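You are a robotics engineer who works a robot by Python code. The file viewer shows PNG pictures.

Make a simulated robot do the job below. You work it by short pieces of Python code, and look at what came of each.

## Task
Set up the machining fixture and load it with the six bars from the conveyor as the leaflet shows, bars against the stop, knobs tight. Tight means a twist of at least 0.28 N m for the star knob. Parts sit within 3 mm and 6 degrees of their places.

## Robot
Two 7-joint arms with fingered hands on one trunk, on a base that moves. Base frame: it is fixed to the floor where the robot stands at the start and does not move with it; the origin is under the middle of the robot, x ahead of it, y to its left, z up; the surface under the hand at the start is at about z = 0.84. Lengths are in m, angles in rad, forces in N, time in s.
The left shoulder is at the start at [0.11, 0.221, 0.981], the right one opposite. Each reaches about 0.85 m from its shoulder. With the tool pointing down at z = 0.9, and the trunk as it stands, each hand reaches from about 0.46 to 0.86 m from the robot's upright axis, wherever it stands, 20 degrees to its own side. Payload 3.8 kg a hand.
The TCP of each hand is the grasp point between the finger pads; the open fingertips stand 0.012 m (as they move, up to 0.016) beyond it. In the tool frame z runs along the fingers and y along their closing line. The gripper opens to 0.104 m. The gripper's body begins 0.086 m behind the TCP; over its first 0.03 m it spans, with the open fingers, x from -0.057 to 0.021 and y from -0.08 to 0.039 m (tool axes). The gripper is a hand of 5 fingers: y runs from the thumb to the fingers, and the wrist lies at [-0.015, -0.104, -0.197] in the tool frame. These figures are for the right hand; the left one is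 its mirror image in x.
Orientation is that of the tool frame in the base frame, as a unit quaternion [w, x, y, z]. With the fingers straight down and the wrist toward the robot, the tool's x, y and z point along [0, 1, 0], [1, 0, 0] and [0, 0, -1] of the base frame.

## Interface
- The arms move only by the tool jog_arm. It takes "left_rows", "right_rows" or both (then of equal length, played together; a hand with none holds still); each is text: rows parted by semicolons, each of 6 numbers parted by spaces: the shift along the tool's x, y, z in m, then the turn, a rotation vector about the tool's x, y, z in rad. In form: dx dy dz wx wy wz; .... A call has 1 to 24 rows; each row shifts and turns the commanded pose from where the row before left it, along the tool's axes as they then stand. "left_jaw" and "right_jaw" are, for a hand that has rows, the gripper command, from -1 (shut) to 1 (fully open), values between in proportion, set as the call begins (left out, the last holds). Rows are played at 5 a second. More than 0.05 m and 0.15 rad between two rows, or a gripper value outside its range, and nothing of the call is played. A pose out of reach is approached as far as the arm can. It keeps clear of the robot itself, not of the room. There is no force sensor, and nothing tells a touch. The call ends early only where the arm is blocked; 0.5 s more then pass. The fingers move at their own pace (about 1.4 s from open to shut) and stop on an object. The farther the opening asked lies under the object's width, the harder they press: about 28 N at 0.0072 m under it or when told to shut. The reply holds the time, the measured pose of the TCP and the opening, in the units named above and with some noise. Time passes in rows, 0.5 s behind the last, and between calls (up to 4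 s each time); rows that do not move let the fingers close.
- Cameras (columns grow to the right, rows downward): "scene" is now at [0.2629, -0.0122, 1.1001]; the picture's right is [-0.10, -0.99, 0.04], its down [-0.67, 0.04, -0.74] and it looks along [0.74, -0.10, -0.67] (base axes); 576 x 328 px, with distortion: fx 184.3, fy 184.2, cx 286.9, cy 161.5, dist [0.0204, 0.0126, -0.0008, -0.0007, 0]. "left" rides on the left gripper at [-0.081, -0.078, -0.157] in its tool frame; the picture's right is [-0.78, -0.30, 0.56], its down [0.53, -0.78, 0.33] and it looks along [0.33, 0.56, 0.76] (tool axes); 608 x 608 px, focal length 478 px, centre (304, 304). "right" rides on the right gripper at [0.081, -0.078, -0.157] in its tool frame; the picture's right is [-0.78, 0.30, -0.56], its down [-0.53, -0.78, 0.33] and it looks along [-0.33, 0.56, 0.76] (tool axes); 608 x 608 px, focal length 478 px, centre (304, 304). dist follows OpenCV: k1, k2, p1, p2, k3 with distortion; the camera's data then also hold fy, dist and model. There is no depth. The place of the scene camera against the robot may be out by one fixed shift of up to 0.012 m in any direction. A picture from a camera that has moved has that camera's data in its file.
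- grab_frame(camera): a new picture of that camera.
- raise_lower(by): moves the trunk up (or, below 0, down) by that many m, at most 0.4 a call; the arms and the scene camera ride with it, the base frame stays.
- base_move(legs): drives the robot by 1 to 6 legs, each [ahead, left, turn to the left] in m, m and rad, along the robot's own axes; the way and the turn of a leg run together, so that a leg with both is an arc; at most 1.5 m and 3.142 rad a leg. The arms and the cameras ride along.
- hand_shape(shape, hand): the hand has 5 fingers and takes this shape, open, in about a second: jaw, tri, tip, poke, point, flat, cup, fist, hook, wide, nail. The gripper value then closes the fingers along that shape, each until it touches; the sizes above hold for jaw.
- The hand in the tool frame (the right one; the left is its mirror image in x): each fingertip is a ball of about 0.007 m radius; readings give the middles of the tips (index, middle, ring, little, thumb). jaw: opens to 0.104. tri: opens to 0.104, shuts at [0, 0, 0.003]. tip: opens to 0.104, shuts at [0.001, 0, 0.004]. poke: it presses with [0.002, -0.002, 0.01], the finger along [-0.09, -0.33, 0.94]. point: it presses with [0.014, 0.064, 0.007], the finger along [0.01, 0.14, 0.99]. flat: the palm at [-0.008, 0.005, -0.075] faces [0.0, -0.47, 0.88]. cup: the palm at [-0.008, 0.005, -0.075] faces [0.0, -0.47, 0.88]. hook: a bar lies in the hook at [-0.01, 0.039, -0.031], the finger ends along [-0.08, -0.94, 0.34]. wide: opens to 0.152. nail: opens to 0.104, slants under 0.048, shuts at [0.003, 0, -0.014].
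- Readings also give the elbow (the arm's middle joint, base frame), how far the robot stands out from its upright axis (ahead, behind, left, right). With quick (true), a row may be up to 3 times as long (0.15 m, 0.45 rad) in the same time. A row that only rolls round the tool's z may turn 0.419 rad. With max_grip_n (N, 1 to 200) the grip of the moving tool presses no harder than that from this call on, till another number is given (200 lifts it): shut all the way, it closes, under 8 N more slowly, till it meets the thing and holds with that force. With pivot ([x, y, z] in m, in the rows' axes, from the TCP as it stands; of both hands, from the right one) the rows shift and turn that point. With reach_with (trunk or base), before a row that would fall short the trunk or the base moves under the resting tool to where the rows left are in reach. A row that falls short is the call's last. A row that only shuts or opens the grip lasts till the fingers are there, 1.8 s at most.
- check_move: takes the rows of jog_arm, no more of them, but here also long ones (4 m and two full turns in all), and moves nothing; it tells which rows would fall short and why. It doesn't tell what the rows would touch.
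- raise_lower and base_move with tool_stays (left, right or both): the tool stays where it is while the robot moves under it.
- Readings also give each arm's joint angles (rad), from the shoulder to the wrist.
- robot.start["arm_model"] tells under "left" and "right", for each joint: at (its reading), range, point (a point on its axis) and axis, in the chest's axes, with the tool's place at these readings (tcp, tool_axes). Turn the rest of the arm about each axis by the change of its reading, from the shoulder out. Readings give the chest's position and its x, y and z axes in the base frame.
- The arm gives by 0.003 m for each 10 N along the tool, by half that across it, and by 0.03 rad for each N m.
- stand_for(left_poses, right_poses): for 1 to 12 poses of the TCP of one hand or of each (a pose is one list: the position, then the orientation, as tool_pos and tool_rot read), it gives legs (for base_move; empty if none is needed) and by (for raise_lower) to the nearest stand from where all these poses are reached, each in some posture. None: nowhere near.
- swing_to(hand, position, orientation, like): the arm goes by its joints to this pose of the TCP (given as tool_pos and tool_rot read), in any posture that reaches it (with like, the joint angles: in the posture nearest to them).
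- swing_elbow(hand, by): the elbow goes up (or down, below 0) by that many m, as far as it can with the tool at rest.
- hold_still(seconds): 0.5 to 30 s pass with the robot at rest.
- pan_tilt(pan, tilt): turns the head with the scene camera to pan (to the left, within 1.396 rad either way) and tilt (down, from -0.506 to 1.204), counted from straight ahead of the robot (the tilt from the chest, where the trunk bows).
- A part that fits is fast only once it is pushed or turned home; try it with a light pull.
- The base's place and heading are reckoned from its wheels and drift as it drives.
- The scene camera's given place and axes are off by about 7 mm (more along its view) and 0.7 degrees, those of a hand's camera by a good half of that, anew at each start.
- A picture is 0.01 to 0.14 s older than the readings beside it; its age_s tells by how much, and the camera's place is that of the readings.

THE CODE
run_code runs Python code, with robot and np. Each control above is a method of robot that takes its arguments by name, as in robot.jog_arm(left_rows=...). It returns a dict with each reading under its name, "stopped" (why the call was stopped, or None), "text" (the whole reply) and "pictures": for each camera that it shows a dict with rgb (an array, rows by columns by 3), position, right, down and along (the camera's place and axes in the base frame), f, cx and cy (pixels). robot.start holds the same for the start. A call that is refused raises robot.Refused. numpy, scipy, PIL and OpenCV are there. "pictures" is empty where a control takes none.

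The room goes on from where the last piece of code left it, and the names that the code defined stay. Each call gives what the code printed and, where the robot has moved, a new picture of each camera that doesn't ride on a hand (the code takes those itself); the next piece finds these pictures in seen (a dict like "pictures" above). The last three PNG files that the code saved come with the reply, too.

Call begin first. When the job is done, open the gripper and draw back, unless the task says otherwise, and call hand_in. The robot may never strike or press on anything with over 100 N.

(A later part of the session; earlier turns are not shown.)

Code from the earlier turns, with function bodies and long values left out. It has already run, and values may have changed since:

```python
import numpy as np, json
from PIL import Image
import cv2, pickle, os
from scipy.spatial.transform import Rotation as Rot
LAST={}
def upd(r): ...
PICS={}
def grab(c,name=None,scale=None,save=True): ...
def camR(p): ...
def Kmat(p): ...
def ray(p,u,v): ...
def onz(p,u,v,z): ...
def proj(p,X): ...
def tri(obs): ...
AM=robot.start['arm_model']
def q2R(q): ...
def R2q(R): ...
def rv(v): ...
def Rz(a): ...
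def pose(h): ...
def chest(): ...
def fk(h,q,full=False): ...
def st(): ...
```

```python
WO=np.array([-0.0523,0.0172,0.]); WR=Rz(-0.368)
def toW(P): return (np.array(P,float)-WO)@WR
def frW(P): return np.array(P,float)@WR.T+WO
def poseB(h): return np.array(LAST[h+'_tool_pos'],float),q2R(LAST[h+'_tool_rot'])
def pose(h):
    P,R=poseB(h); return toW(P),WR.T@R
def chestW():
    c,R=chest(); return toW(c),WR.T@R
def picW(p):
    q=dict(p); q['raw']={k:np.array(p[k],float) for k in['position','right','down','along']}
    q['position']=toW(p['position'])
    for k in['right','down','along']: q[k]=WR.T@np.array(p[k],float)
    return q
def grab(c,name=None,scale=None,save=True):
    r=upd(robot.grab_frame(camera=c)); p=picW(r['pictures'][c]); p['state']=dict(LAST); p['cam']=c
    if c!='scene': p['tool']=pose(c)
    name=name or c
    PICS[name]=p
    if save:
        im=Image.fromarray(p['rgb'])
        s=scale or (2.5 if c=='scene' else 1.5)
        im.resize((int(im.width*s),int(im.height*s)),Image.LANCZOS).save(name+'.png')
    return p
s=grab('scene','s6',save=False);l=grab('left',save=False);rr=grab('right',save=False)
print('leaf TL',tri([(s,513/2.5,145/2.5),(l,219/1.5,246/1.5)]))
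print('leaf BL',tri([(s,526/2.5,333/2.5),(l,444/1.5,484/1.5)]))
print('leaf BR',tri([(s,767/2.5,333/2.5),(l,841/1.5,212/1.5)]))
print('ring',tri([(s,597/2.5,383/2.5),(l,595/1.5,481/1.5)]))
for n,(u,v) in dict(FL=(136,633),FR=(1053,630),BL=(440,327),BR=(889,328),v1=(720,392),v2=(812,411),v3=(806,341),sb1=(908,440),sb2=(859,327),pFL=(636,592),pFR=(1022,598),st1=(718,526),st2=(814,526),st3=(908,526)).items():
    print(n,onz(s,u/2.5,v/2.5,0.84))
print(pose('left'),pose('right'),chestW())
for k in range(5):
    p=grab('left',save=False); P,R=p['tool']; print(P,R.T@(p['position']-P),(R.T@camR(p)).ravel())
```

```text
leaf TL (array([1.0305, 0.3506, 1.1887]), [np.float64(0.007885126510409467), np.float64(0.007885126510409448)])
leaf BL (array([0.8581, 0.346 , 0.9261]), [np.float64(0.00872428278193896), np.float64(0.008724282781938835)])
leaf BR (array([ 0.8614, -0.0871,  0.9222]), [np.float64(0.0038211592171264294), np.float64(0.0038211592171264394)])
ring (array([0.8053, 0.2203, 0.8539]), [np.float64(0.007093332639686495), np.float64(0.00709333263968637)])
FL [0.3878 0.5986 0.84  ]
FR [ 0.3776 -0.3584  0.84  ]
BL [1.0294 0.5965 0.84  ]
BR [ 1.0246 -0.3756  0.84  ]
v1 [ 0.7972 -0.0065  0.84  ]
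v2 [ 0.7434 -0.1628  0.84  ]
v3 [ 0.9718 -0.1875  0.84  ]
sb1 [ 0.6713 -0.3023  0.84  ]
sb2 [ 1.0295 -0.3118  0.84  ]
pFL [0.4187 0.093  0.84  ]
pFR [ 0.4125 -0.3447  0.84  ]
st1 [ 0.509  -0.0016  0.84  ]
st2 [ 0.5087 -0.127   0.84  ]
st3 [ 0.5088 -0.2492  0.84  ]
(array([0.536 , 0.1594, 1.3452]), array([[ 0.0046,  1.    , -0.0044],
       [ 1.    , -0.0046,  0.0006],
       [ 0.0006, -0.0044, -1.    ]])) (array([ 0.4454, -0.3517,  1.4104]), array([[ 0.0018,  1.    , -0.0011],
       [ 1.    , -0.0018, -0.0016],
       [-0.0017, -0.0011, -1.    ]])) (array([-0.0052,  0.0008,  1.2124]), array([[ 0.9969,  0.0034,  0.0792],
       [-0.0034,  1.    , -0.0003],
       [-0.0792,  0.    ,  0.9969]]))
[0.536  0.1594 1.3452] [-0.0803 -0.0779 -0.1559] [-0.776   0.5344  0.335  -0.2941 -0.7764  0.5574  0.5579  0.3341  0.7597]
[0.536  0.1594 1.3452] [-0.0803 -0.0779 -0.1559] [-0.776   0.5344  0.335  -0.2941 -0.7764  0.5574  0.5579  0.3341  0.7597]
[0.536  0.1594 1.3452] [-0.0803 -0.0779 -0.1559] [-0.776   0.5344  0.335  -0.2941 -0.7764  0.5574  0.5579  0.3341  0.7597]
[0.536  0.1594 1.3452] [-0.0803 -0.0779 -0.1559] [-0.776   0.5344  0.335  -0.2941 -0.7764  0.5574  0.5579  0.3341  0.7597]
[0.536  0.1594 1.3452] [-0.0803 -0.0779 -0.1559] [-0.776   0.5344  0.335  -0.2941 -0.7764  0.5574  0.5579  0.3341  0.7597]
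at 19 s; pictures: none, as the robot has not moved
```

```python
R0=np.array([[0,1,0],[1,0,0],[0,0,-1.]])
def RT(yaw=0,pitch=0,roll=0):
    # pitch>0: fingers tilt toward tool +y (forward); roll about tool y
    return Rz(yaw)@rv([0,-pitch,0])@rv([roll,0,0])@R0
def mkrows(P0,Ra,way,step=0.04,astep=0.12):
    rows=[];P=np.array(P0,float);R=Ra.copy()
    for P1,R1 in way:
        P1=np.array(P1,float);w=Rot.from_matrix(R.T@R1).as_rotvec()
        n=max(1,int(np.ceil(max(np.linalg.norm(P1-P)/step,np.linalg.norm(w)/astep)-1e-9)))
        d=(P1-P)/n
        for i in range(n):
            rows.append(np.r_[R.T@d,w/n]); R=R@rv(w/n); P=P+d
    return rows
def rtxt(rows): return '; '.join(' '.join('%.6f'%x for x in r) for r in rows)
def perr(h,P,R):
    p,r=pose(h); return (p-P)*1000,np.degrees(Rot.from_matrix(r@R.T).as_rotvec())
def jog(h,rows,jaw=None,**kw):
    r=None
    for i in range(0,len(rows),24):
        a={h+'_rows':rtxt(rows[i:i+24])}
        if jaw is not None: a[h+'_jaw']=float(jaw)
        r=upd(robot.jog_arm(**a,**kw))
        if r.get('stopped'): break
    return r
def chk(h,way):
    P,R=pose(h); rows=mkrows(P,R,way,step=1,astep=1)
    r=robot.check_move(**{h+'_rows':rtxt(rows)}); return r['text']
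def goto(h,P,R=None,jaw=None,step=0.04,astep=0.12,via=(),show=True,**kw):
    p,r0=pose(h); R=r0 if R is None else R
    r=jog(h,mkrows(p,r0,list(via)+[(P,R)],step,astep),jaw,**kw)
    if show: print(h,'at',pose(h)[0],'err mm,deg',*[np.round(x,2) for x in perr(h,np.array(P),R)],'gap',LAST[h+'_finger_gap'],'q',LAST[h+'_joint angles'])
    return r
CAMT={'left':np.array([-0.0803,-0.0779,-0.1559]),'right':np.array([0.0803,-0.0779,-0.1559])}
R=rv([0,-0.29,0])@Rz(-0.53)@R0
C=np.array([0.62,0.22,1.22]); P=C-R@CAMT['left']; print(P)
print(chk('left',[(P,R)]))
```

```text
[0.7679 0.2499 1.1014]
every row is in reach
left fingertips at the last pose, as now bent (base frame): [[0.785, -0.075, 1.111], [0.799, -0.065, 1.112], [0.812, -0.054, 1.119], [0.816, -0.041, 1.138], [0.721, 0.019, 1.083]]
at 19 s; pictures: scene
```

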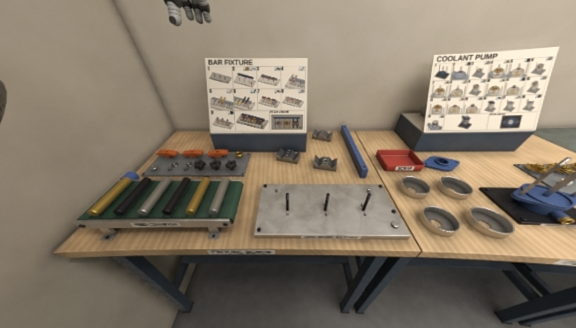

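```python
goto('left',P+[0,0.05,0.01],R); st()
p=grab('left','L1',scale=2); P_,R_=p['tool']; print(R_.T@(p['position']-P_),(R_.T@camR(p)).ravel())
```

```text
left at [0.7694 0.2999 1.1111] err mm,deg [ 1.55 -0.02 -0.34] [-0.14  0.07  0.13] gap 0.1037 q [1.597, 0.394, -0.757, 0.419, 1.257, -1.019, -0.745]
left [0.7735, 0.0202, 1.1111] [0.094, 0.934, 0.328, 0.109] gap 0.1037 q [1.597, 0.394, -0.757, 0.419, 1.257, -1.019, -0.745] elb [0.3552, 0.2002, 1.214]
right [0.237, -0.471, 1.4089] [0.0, 0.825, 0.565, -0.001] gap 0.1038 q [2.211, 0.934, -1.035, 1.337, 1.4, -2.011, 0.347] elb [-0.0363, -0.4604, 1.3248]
base [-0.0522, 0.0172, -0.375] chest [-0.0555, 0.0208, 1.2124] [0.9289, -0.3616, -0.0803] trunk [-0.284, 0.172] out [0.84, 0.381, 0.421, 0.512] t 21.5
[-0.0807 -0.0768 -0.1577] [-0.7756  0.5347  0.3355 -0.2953 -0.7771  0.5558  0.5579  0.332   0.7606]
at 21 s; pictures: scene, L1.png
```

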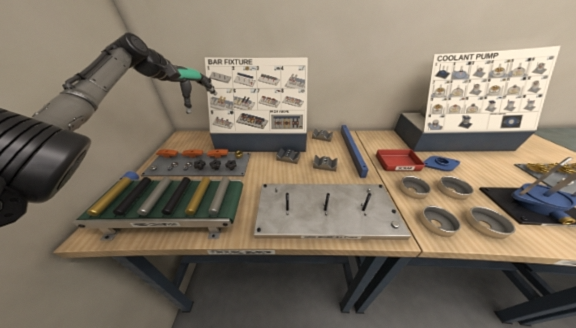

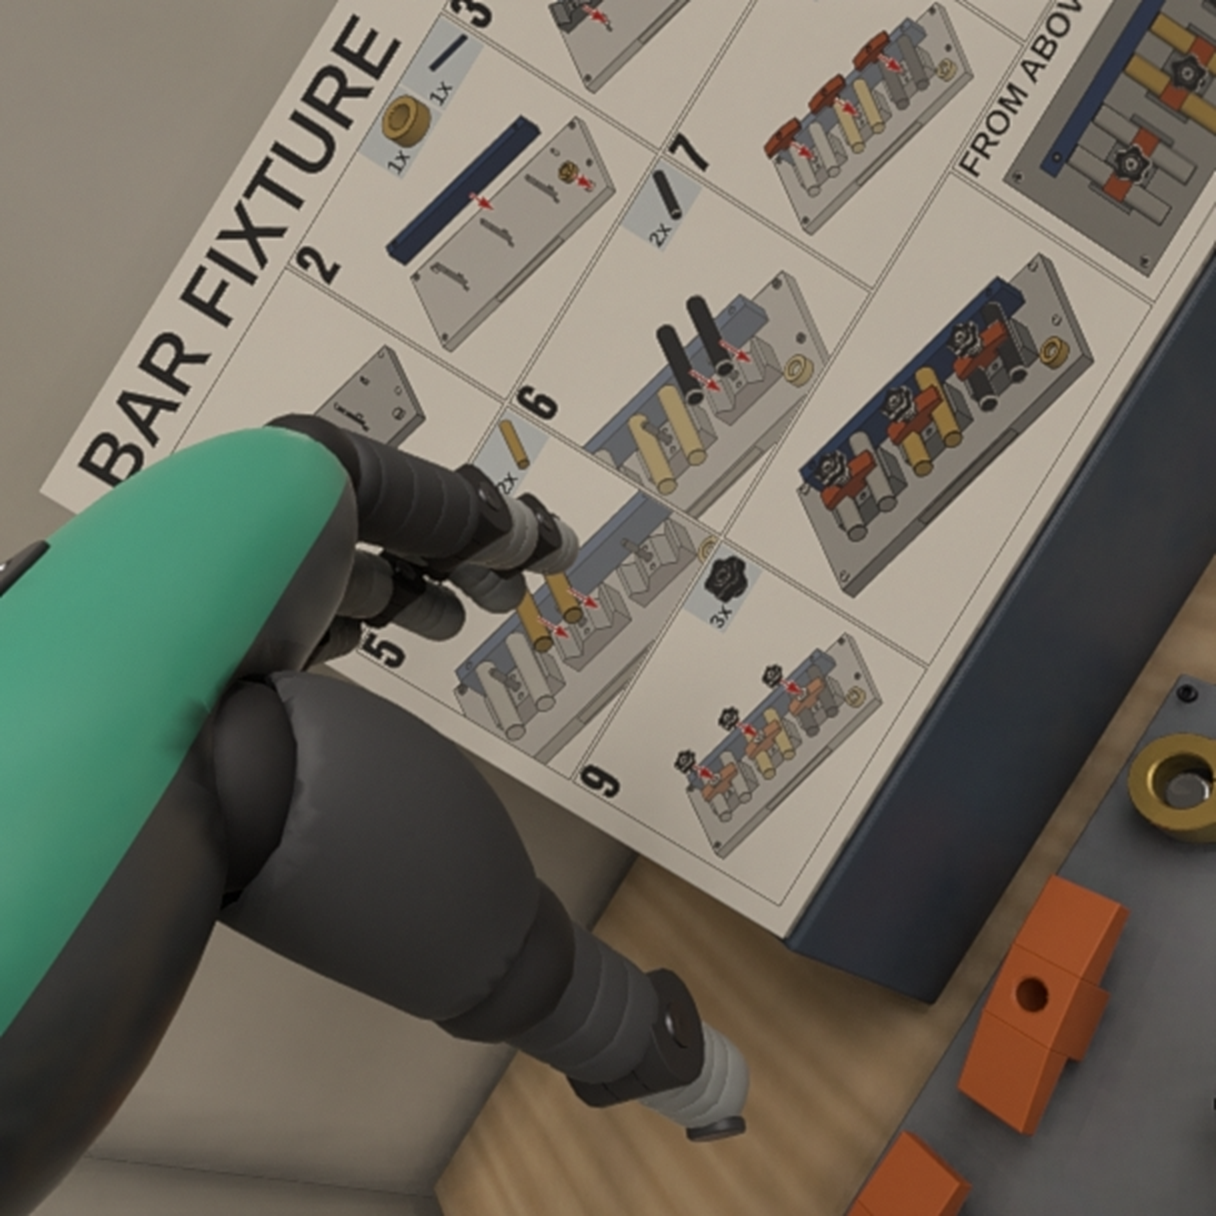

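```python
def ortho(p,O,ex,ey,w,h,res):
    # O: top-left, ex right, ey down ; res m/px
    U,V=np.meshgrid(np.arange(int(w/res)),np.arange(int(h/res)))
    X=np.array(O)+U[...,None]*res*np.array(ex)+V[...,None]*res*np.array(ey)
    uv=proj(p,X.reshape(-1,3)).reshape(U.shape+(2,)).astype(np.float32)
    return cv2.remap(p['rgb'],uv[...,0],uv[...,1],cv2.INTER_CUBIC)
ey=np.array([0.858,0,0.924])-np.array([1.03,0,1.189]);ey/=np.linalg.norm(ey)
goto('left',np.array([0.77,0.15,1.13]),R)
p=grab('left','L2',save=False);P_,R_=p['tool']; print(R_.T@(p['position']-P_),(R_.T@camR(p)).ravel())
Image.fromarray(ortho(p,[1.03,0.36,1.189],[0,-1,0],ey,0.47,0.33,0.0003)).save('a.png')
goto('left',np.array([0.77,0.09,1.09]),R)
p=grab('left','L3',save=False);P_,R_=p['tool']; print(R_.T@(p['position']-P_),(R_.T@camR(p)).ravel())
Image.fromarray(ortho(p,[1.03,0.36,1.189],[0,-1,0],ey,0.47,0.33,0.0003)).save('b.png')
```

```text
left at [0.7722 0.1513 1.1265] err mm,deg [ 2.16  1.32 -3.5 ] [ 0.07  0.06 -0.2 ] gap 0.1037 q [1.585, 0.267, -0.911, 0.648, 1.121, -0.988, -0.337]
[-0.0822 -0.0778 -0.1571] [-0.7765  0.5349  0.333  -0.2954 -0.7759  0.5574  0.5565  0.3345  0.7605]
left at [0.7685 0.0894 1.0902] err mm,deg [-1.49 -0.65  0.2 ] [ 0.29 -0.3   0.34] gap 0.1037 q [1.515, 0.206, -0.96, 0.726, 1.011, -0.925, -0.168]
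[-0.082  -0.0784 -0.1583] [-0.777   0.5341  0.3333 -0.2947 -0.7764  0.5572  0.5563  0.3347  0.7606]
at 24 s; pictures: scene, a.png, b.png
```

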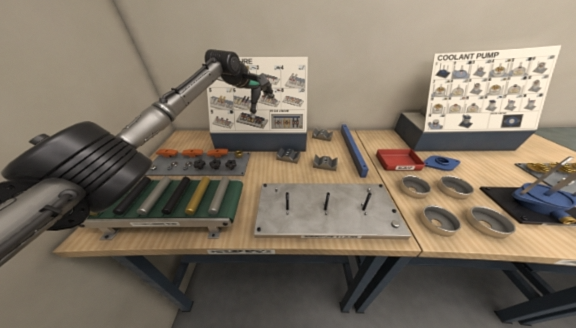

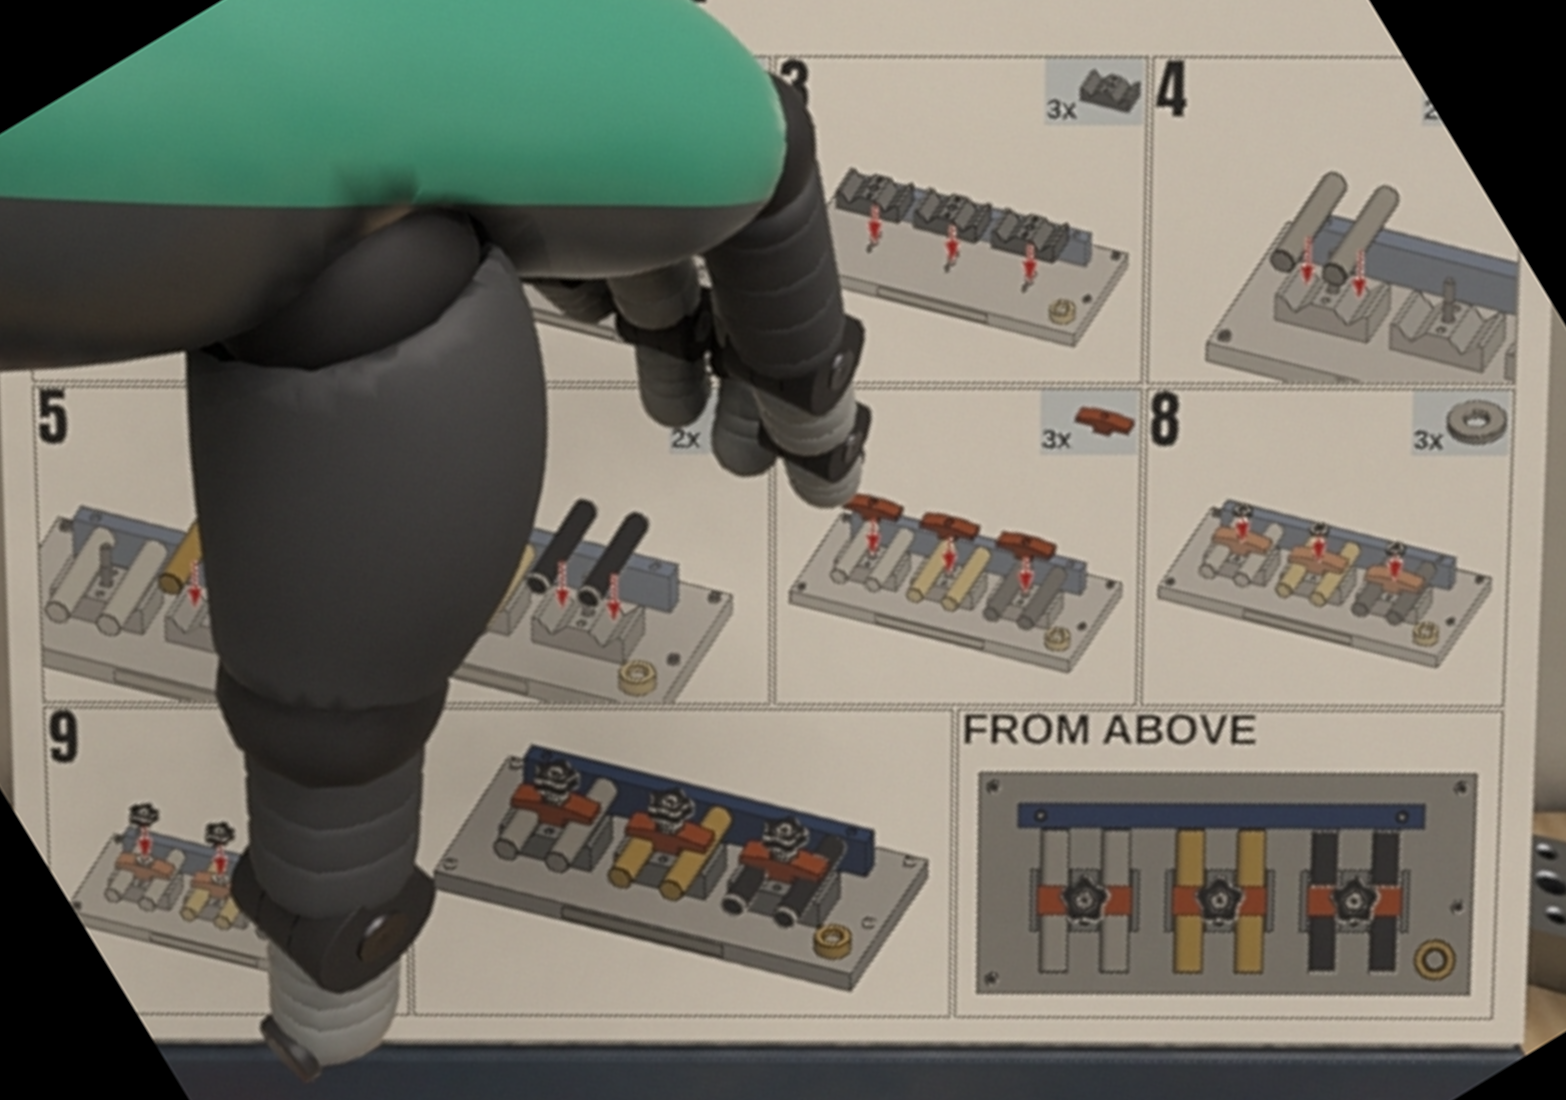

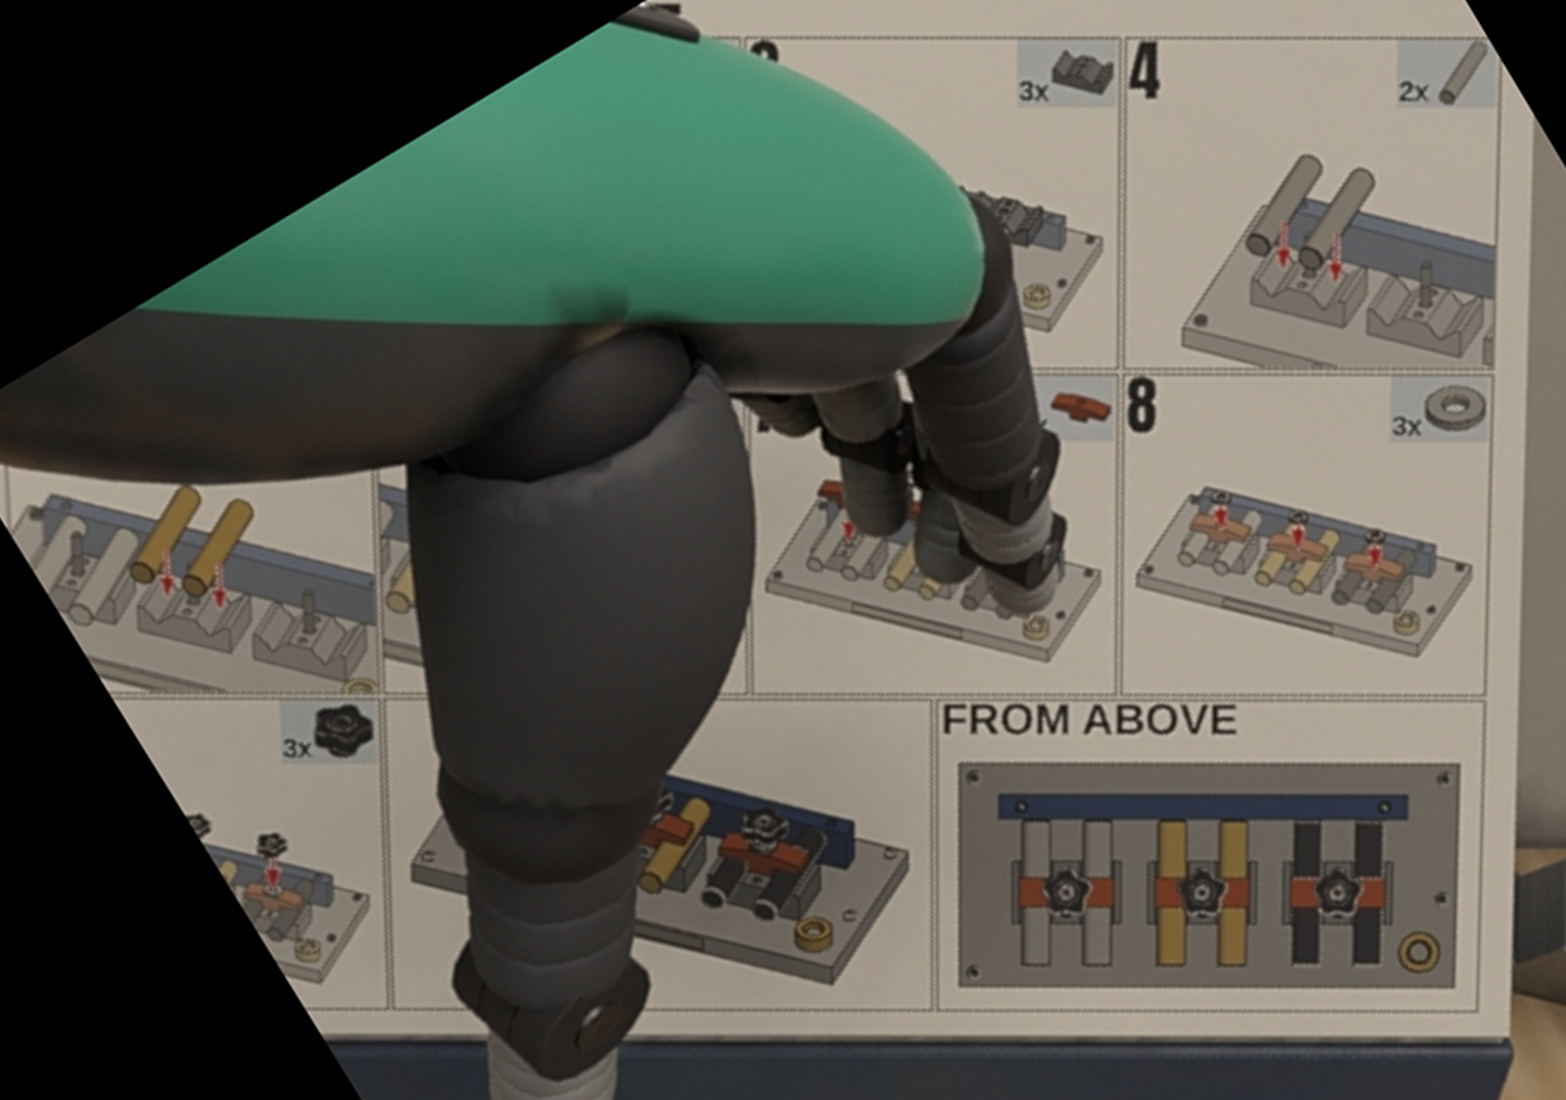

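```python
goto('left',np.array([0.60,0.10,1.10]),RT(-0.3))
for k in range(8):
    upd(robot.hold_still(seconds=0.5))
    p=grab('left','L4',save=(k==7));c,Rc=chestW();Pf,Rf=fk('left',LAST['left_joint angles'])
    print(p['tool'][0],LAST['left_tool_rot'],p['position'],p['along'],Rc@Pf+c,c,LAST['left_fingertips'][0],LAST['left_finger_gap'])
```

```text
left at [0.5997 0.0978 1.1018] err mm,deg [-0.33 -2.22  1.8 ] [-0.32 -0.17 -0.18] gap 0.1037 q [1.375, 0.553, -0.937, 1.564, 0.974, -1.475, 0.508]
[0.5998 0.0982 1.102 ] [0.001, 0.901, 0.434, -0.004] [0.501  0.0455 1.2618] [ 0.6285  0.1478 -0.7637] [0.5995 0.1001 1.1036] [-0.0052  0.002   1.2141] [-0.0055, 0.058, 0.0032] 0.1037
[0.5999 0.098  1.102 ] [0.001, 0.901, 0.434, -0.004] [0.5011 0.0453 1.2619] [ 0.6286  0.1477 -0.7635] [0.5996 0.1    1.1035] [-0.005   0.0019  1.2141] [-0.0055, 0.058, 0.0032] 0.1037
[0.6    0.0979 1.102 ] [0.001, 0.901, 0.434, -0.004] [0.5011 0.0452 1.2618] [ 0.6287  0.1477 -0.7636] [0.5997 0.0999 1.1035] [-0.005   0.0018  1.2141] [-0.0055, 0.058, 0.0032] 0.1037
[0.6    0.0979 1.102 ] [0.001, 0.901, 0.434, -0.004] [0.5011 0.0453 1.2618] [ 0.6285  0.1477 -0.7636] [0.5997 0.0999 1.1035] [-0.005   0.0018  1.2141] [-0.0055, 0.058, 0.0032] 0.1037
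[0.6    0.0979 1.102 ] [0.001, 0.901, 0.434, -0.004] [0.5011 0.0453 1.2618] [ 0.6285  0.1477 -0.7636] [0.5997 0.0999 1.1035] [-0.005   0.0018  1.2141] [-0.0055, 0.058, 0.0032] 0.1037
[0.6    0.0979 1.102 ] [0.001, 0.901, 0.433, -0.002] [0.5011 0.0453 1.2618] [ 0.6286  0.1477 -0.7636] [0.5997 0.0999 1.1035] [-0.005   0.0018  1.2141] [-0.0055, 0.058, 0.0032] 0.1037
[0.6    0.0979 1.102 ] [0.001, 0.901, 0.433, -0.003] [0.5011 0.0453 1.2618] [ 0.6287  0.1477 -0.7635] [0.5997 0.0999 1.1035] [-0.005   0.0018  1.2141] [-0.0055, 0.058, 0.0032] 0.1037
[0.6    0.0979 1.102 ] [0.001, 0.901, 0.433, -0.003] [0.5011 0.0453 1.2618] [ 0.6287  0.1477 -0.7635] [0.5997 0.0999 1.1035] [-0.005   0.0018  1.2141] [-0.0055, 0.058, 0.0032] 0.1037
at 29 s; pictures: scene, L4.png
```

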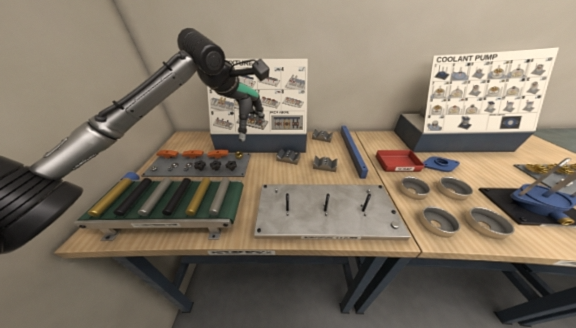

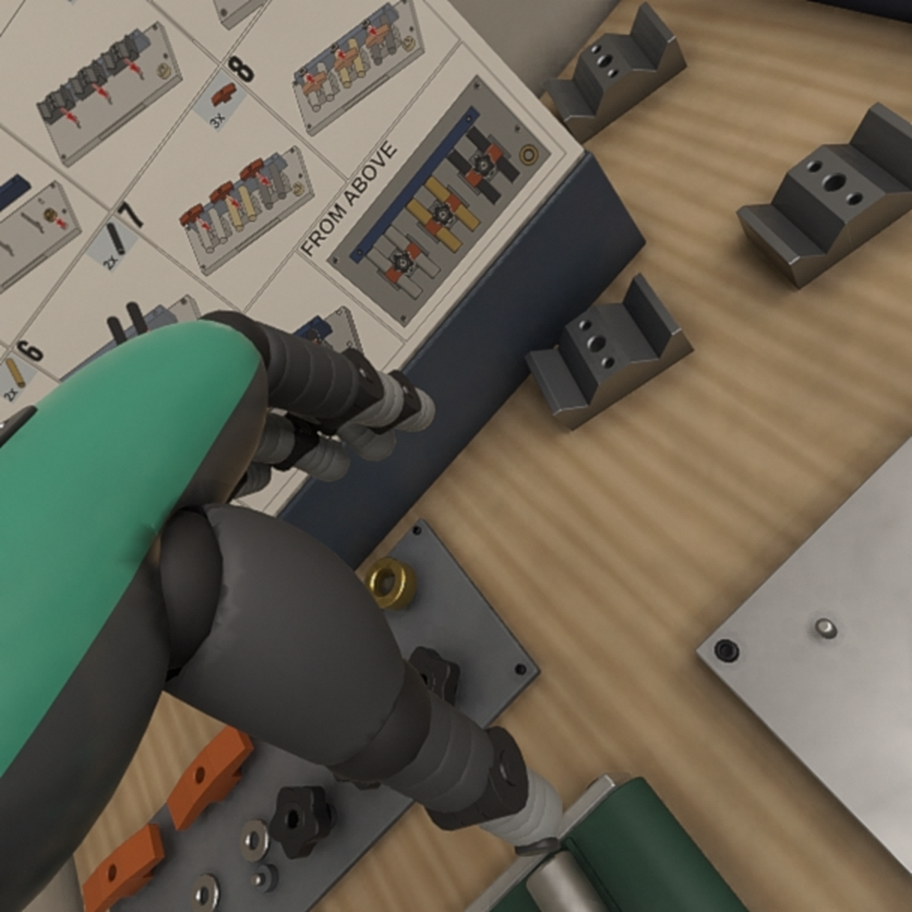

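```python
from scipy.optimize import least_squares
LIM={h:np.array(AM[h]['range']) for h in AM}
def ik(h,P,R,q0=None,ch=None,iters=60,margin=0.03):
    c,Rc=ch or chestW(); Pt=Rc.T@(np.array(P)-c); Rt=Rc.T@R
    q=np.array(LAST[h+'_joint angles'] if q0 is None else q0,float); lo=LIM[h][:,0]+margin;hi=LIM[h][:,1]-margin
    q=np.clip(q,lo,hi)
    for it in range(iters):
        p,r,ax,pt=fk(h,q,True)
        e=np.r_[Pt-p,0.3*Rot.from_matrix(Rt@r.T).as_rotvec()]
        if np.linalg.norm(e)<2e-4: return q,0.
        J=np.vstack([np.cross(ax,p-pt).T,0.3*ax.T]); w=np.ones(7)
        for k in range(3):
            Jw=J*w; dq=w*(Jw.T@np.linalg.solve(Jw@Jw.T+1e-4*np.eye(6),e))
            bad=((q>=hi-1e-6)&(dq>0))|((q<=lo+1e-6)&(dq<0))
            if not bad.any(): break
            w[bad]=0
        m=np.abs(dq).max(); q=np.clip(q+dq*min(1,0.3/m),lo,hi)
    return q,np.linalg.norm(e)
QN=np.array([1.2,0.6,-0.9,1.4,1.0,-1.4,0.4])
def yawrange(h,P,ch=None,pitch=0):
    s=''
    yaws=np.radians(np.arange(-120,121,15))
    res={}
    for seq in (yaws[8:],yaws[8::-1]):
        q=QN
        for y in seq:
            q1,e=ik(h,P,RT(y,pitch),q,ch); res[round(np.degrees(y))]=e<1e-3
            q=q1
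    return ''.join(('#' if res[k] else '.')+('|' if k in(-15,0) else '') for k in sorted(res))
for h in['left','right']:
  for n,P in dict(st1=[.51,0,.92],st2=[.51,-.125,.92],st3=[.51,-.25,.92],ring=[.445,-.31,.88],stop=[.585,-.125,.88],stop0=[.85,-.31,.87],v1=[.8,0,.86],v3=[.97,-.19,.86],bar1=[.52,.19,.91],bar6=[.52,.5,.91],ring0=[.8,.22,.86],cl3=[.8,.52,.86]).items():
    print(h,'%6s'%n,yawrange(h,P))
```

```text
left    st1 ########|#|########
left    st2 ########|#|###.....
left    st3 ...#####|.|........
left   ring ....#...|.|........
left   stop ...#####|#|##......
left  stop0 ........|.|........
left     v1 ........|.|........
left     v3 ........|.|........
left   bar1 ########|#|########
left   bar6 ...#####|#|########
left  ring0 ........|.|........
left    cl3 ........|.|........
right    st1 ########|#|########
right    st2 ########|#|########
right    st3 ########|#|########
right   ring ########|#|########
right   stop .#######|#|#######.
right  stop0 ........|.|........
right     v1 ........|.|........
right     v3 ........|.|........
right   bar1 .......#|#|#######.
right   bar6 ........|.|........
right  ring0 ........|.|........
right    cl3 ........|.|........
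at 29 s; pictures: none, as the robot has not moved
```

```python
s=PICS['s6']
for n,(u,v) in dict(l1=(457,781),l1b=(477,781),r1=(852,781),r1b=(871,781),r2=(890,783),r2b=(910,783)).items(): print(n,onz(s,u/2.5,v/2.5,0))
def PB(P,R): return [float(x) for x in frW(P)]+R2q(WR@R)
print(robot.stand_for(right_poses=[PB([.97,-.19,.86],RT(0))])['text'])
print(robot.stand_for(right_poses=[PB([.85,-.31,.87],RT(np.pi/2)),PB([.585,-.125,.88],RT(0))])['text'])
print(robot.stand_for(right_poses=[PB([.85,-.31,.87],RT(-np.pi/2))])['text'])
upd(robot.pan_tilt(pan=0,tilt=1.2)); grab('scene','s7')
upd(robot.pan_tilt(pan=0,tilt=0.7))
```

```text
l1 [0.4418 0.5894 0.    ]
l1b [0.4405 0.5445 0.    ]
r1 [ 0.4326 -0.308   0.    ]
r1b [ 0.433  -0.3512  0.    ]
r2 [ 0.4301 -0.3932  0.    ]
r2b [ 0.4307 -0.4384  0.    ]
legs: [[0.225, 0.0, 0.0], [0.0, 0.0, 0.524]]
by: -0.1
legs: [[0.15, -0.15, 0.0], [0.0, 0.0, 0.262]]
by: -0.2
legs: [[0.225, 0.0, 0.0], [0.0, 0.0, 0.262]]
by: -0.1
at 32 s; pictures: scene, s7.png
```

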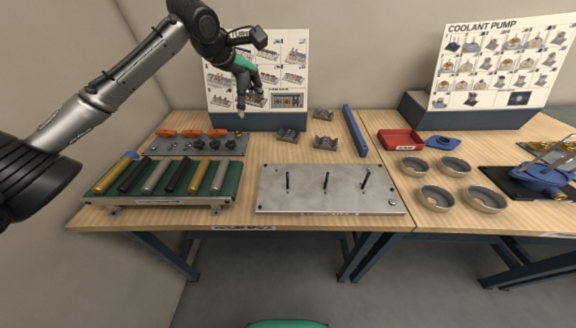

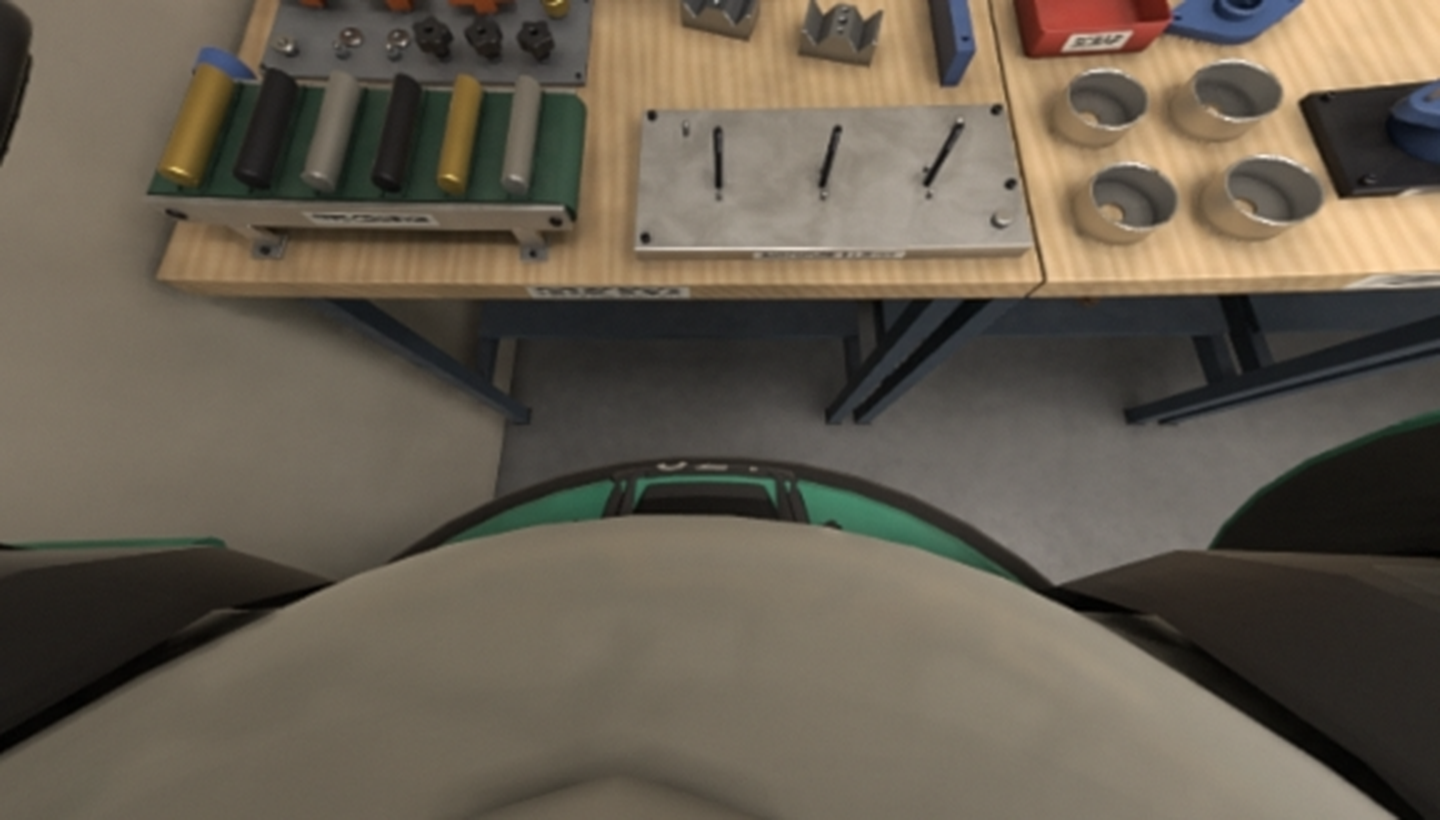

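```python
def survey(h,poses,pre):
    for i,(P,y,pt,ro) in enumerate(poses):
        R=RT(np.radians(y),np.radians(pt),np.radians(ro)); P=np.array(P,float)
        t=chk(h,[(P,R)])
        if not t.startswith('every'): print(i,'skip',t[:200]); continue
        goto(h,P,R,show=False); upd(robot.hold_still(seconds=0.6))
        p=grab(h,pre+str(i),save=False); print(pre+str(i),*[np.round(x,1) for x in perr(h,P,R)],LAST[h+'_joint angles'])
def sheet(names,fn,cols=4,s=0.75):
    ims=[cv2.resize(PICS[n]['rgb'],None,fx=s,fy=s,interpolation=cv2.INTER_AREA) for n in names if n in PICS]
    for im,n in zip(ims,[n for n in names if n in PICS]): cv2.putText(im,n,(5,20),0,0.7,(255,255,0),2)
    while len(ims)%cols: ims.append(ims[0]*0)
    Image.fromarray(np.vstack([np.hstack(ims[i:i+cols]) for i in range(0,len(ims),cols)])).save(fn)
survey('left',[([.62,.2,1.15],-10,10,0),([.66,.32,1.12],-30,15,0),([.68,.38,1.10],-55,10,0),([.66,.25,1.15],-35,30,20),([.68,.2,1.15],-20,20,-25),([.68,.05,1.12],15,15,0),([.66,-.02,1.12],25,25,-15),([.6,.1,1.05],-50,0,0),([.5,.1,1.05],-80,0,0),([.45,0.0,1.05],-60,-10,0),([.45,-.05,1.05],-20,-10,0),([.62,.4,1.05],-10,-5,0)],'cl')
sheet(['cl%d'%i for i in range(12)],'a.png')
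```

```text
cl0 [-2.5  2.8 -0.7] [0.1 0.1 0.3] [1.356, 0.784, -0.834, 1.651, 0.965, -1.389, 0.494]
cl1 [ 0.1 -1.1  1.3] [-0.1 -0.4 -0.1] [1.253, 0.857, -0.665, 1.246, 1.405, -1.161, -0.358]
2 skip left hand would fall short: row 1 (row 1: the arm is stretched; short by 0.014 m and 0.087 rad; no clear posture reaches the last pose from here; it does with the base 0.1 m ahead and 0.0 to the left;
cl3 [-0.6  0.1 -1. ] [-0.1  0.2  0. ] [1.119, 0.958, -0.719, 1.703, 0.986, -0.817, -0.009]
cl4 [ 1.3  1.  -1.5] [ 0.2 -0.2 -0.3] [1.274, 0.665, -0.641, 1.173, 1.491, -1.086, -0.065]
cl5 [ 2.7 -1.3  1. ] [-0.2  0.2  0.1] [1.51, 0.222, -1.119, 1.241, 0.466, -1.513, 1.079]
cl6 [-1.2  4.  -0.2] [ 0.1 -0.1 -0.1] [1.431, 0.185, -1.187, 1.433, 0.223, -1.532, 1.477]
cl7 [ 1.  -3.9  1.4] [-0.3  0.1  0.1] [1.384, 0.611, -1.058, 1.405, 1.4, -1.239, -0.175]
cl8 [-1.6  0.1 -1.6] [0.3 0.1 0.1] [1.286, 0.766, -0.988, 1.669, 1.686, -1.372, -0.579]
cl9 [-0.8 -0.5  2.7] [ 0.1 -0.1  0.1] [1.422, 0.548, -1.164, 1.834, 1.365, -1.431, 0.176]
cl10 [ 2.5 -0.2 -0.8] [-0.1  0.  -0. ] [1.489, 0.356, -1.264, 1.813, 1.072, -1.606, 1.011]
cl11 [-3.5 -1.4  0. ] [-0.1  0.2 -0. ] [1.415, 0.998, -1.058, 1.223, 1.344, -1.265, -0.009]
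at 58 s; pictures: scene, a.png
```

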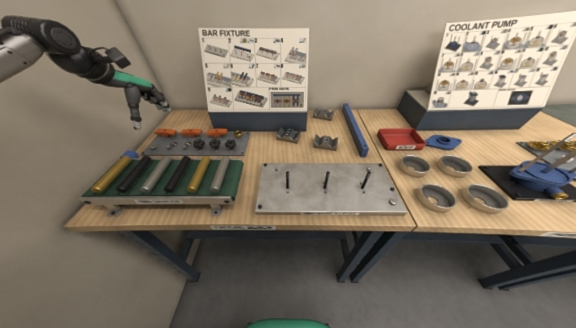

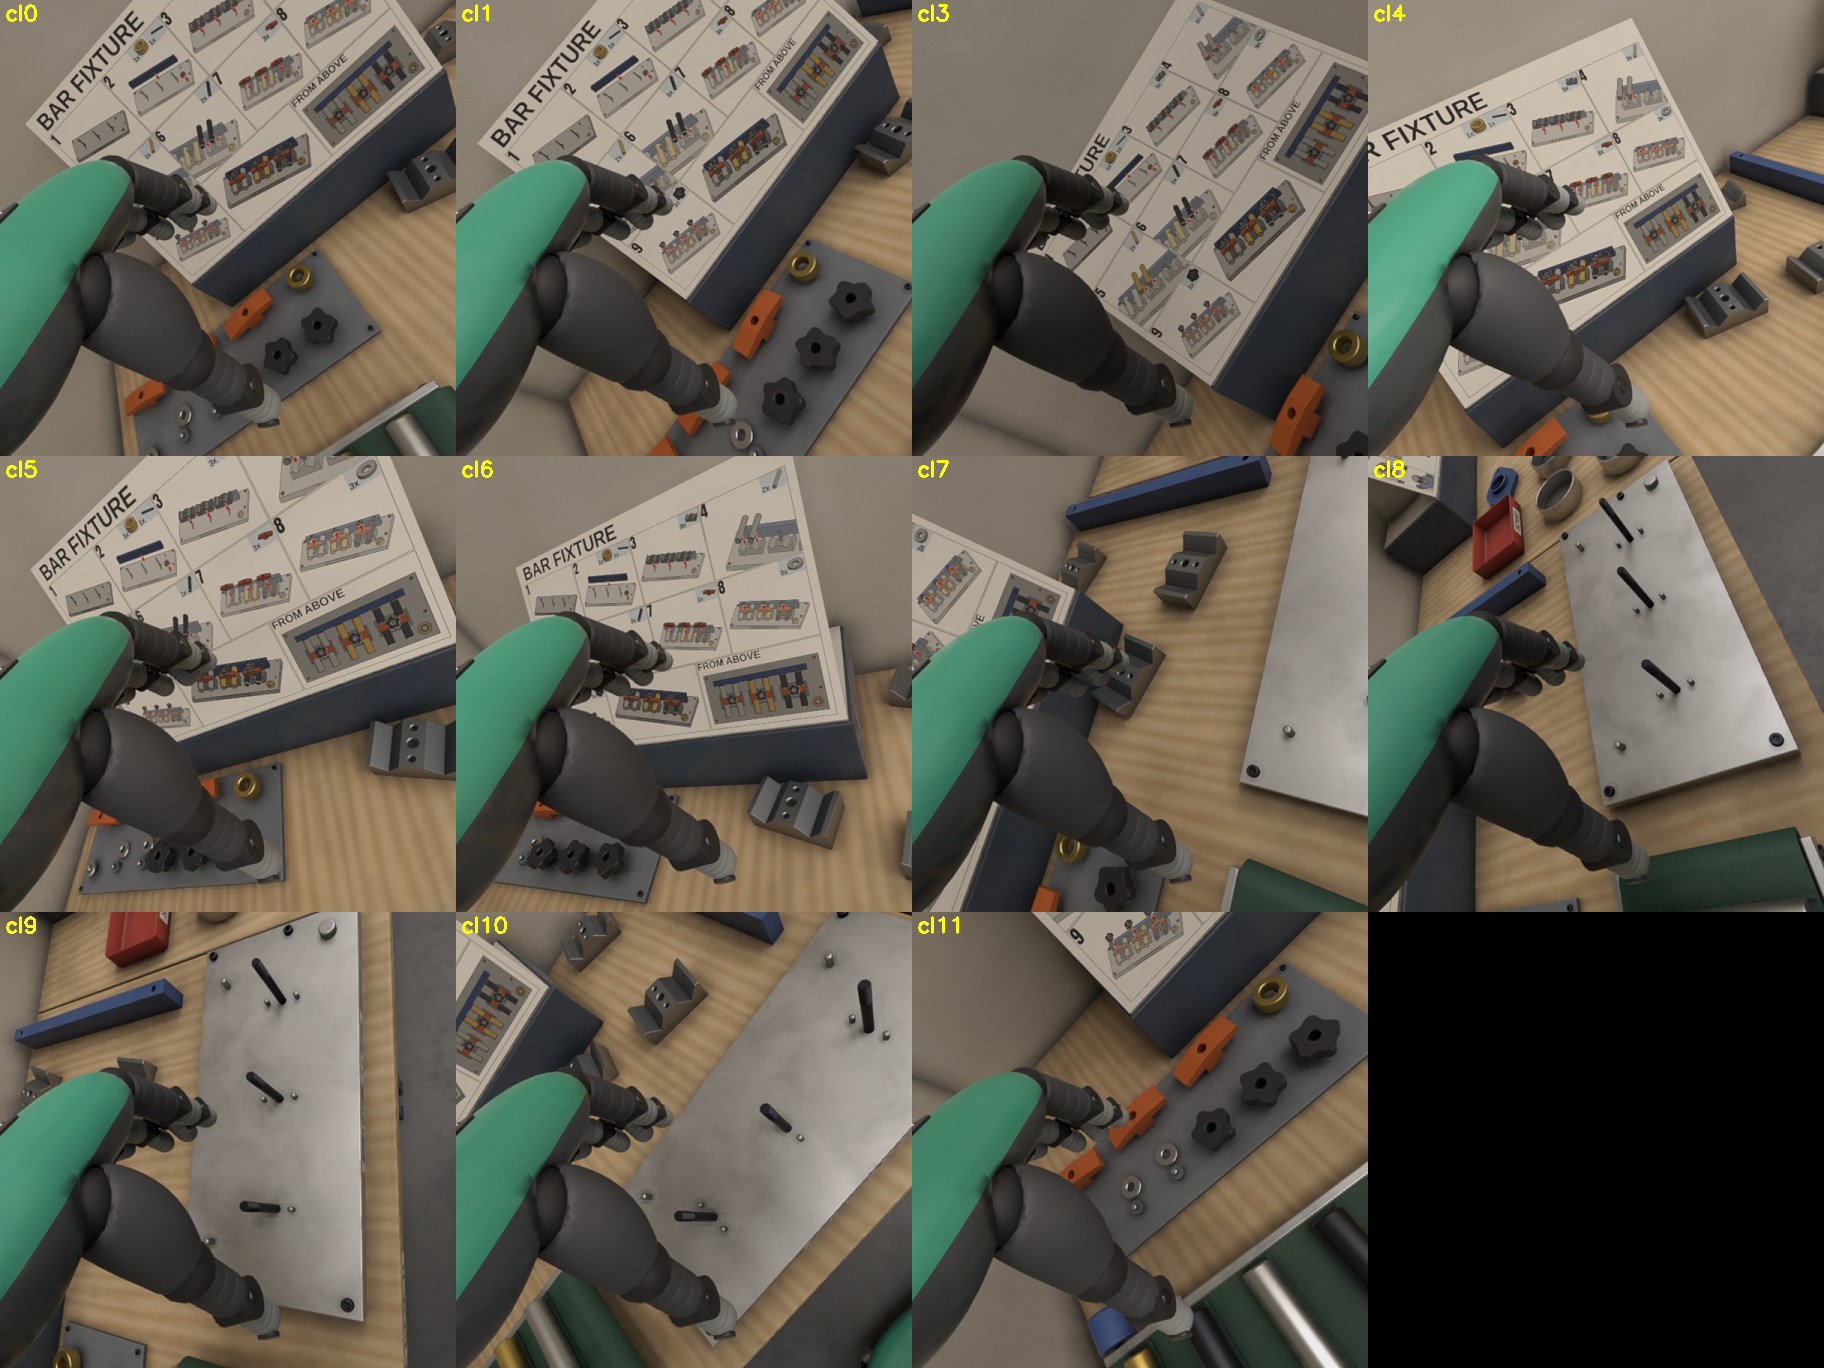

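```python
goto('left',np.array([.5,.33,1.12]),RT(0))
goto('right',np.array([.55,-.3,1.15]),RT(0))
survey('right',[([.64,-.15,1.15],30,15,0),([.68,-.1,1.12],55,20,0),([.68,-.05,1.15],35,30,-20),([.68,-.02,1.15],20,20,25),([.66,.05,1.14],0,20,0),([.66,.08,1.14],-15,28,15),([.66,-.12,1.1],70,15,10),([.6,-.3,1.05],50,0,0),([.5,-.35,1.05],80,0,0),([.45,-.25,1.05],60,-10,0),([.45,-.2,1.05],20,-10,0),([.7,-.25,1.05],10,5,0)],'cr')
sheet(['cr%d'%i for i in range(12)],'a.png')
```

```text
left at [0.4993 0.3323 1.1192] err mm,deg [-0.7   2.27 -0.8 ] [ 0.28 -0.19  0.15] gap 0.1037 q [1.386, 1.346, -0.962, 1.967, 1.283, -1.381, 0.592]
right at [ 0.55   -0.3029  1.1511] err mm,deg [-0.   -2.92  1.1 ] [-0.09  0.06 -0.1 ] gap 0.1038 q [1.707, 1.131, -1.248, 1.745, 1.293, -1.403, 0.595]
cr0 [-1.1  0.2  1.1] [ 0.3 -0.1 -0.1] [1.613, 0.81, -1.218, 1.513, 1.37, -0.995, 0.188]
cr1 [ 0.7  3.5 -2.7] [-0.2 -0.   0. ] [1.499, 0.534, -1.072, 1.044, 1.765, -1.007, -0.616]
cr2 [-0.4 -0.7  0.9] [-0.1  0.   0.1] [1.562, 0.597, -1.304, 1.585, 0.653, -0.864, 0.572]
cr3 [ 1.6 -0.9  0.2] [0.  0.  0.2] [1.497, 0.499, -1.11, 1.243, 1.4, -0.815, 0.368]
cr4 [ 0.5  0.7 -2.2] [ 0.2 -0.1  0. ] [1.709, 0.173, -1.419, 1.292, 0.681, -1.299, 1.173]
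cr5 [-1.8 -0.2  0.5] [-0.4  0.1 -0.3] [1.669, 0.136, -1.45, 1.356, 0.45, -1.337, 1.573]
cr6 [0.3 3.2 2.5] [ 0.4 -0.1 -1.1] [1.662, 0.218, -1.093, 0.281, 2.012, -1.48, -1.114]
cr7 [ 1.5 -1.4  1.2] [-0.  -0.1 -0.3] [1.536, 0.956, -1.272, 1.236, 1.819, -1.213, -0.654]
cr8 [ 1.   0.9 -2.7] [-0.3  0.2  0.3] [1.435, 1.159, -1.168, 1.354, 2.044, -1.525, -1.199]
cr9 [-1.1 -1.2  2.1] [ 0.  -0.6 -0.3] [1.489, 1.248, -1.232, 1.909, 1.763, -1.321, -0.4]
cr10 [-0.5 -0.7 -1.1] [0.3 0.3 0.2] [1.557, 1.171, -1.309, 2.1, 1.379, -1.344, 0.581]
cr11 [ 2.4  2.7 -1.5] [-0.  -0.1  0. ] [1.539, 0.702, -1.288, 1.145, 1.215, -1.014, 0.279]
at 89 s; pictures: scene, a.png
```

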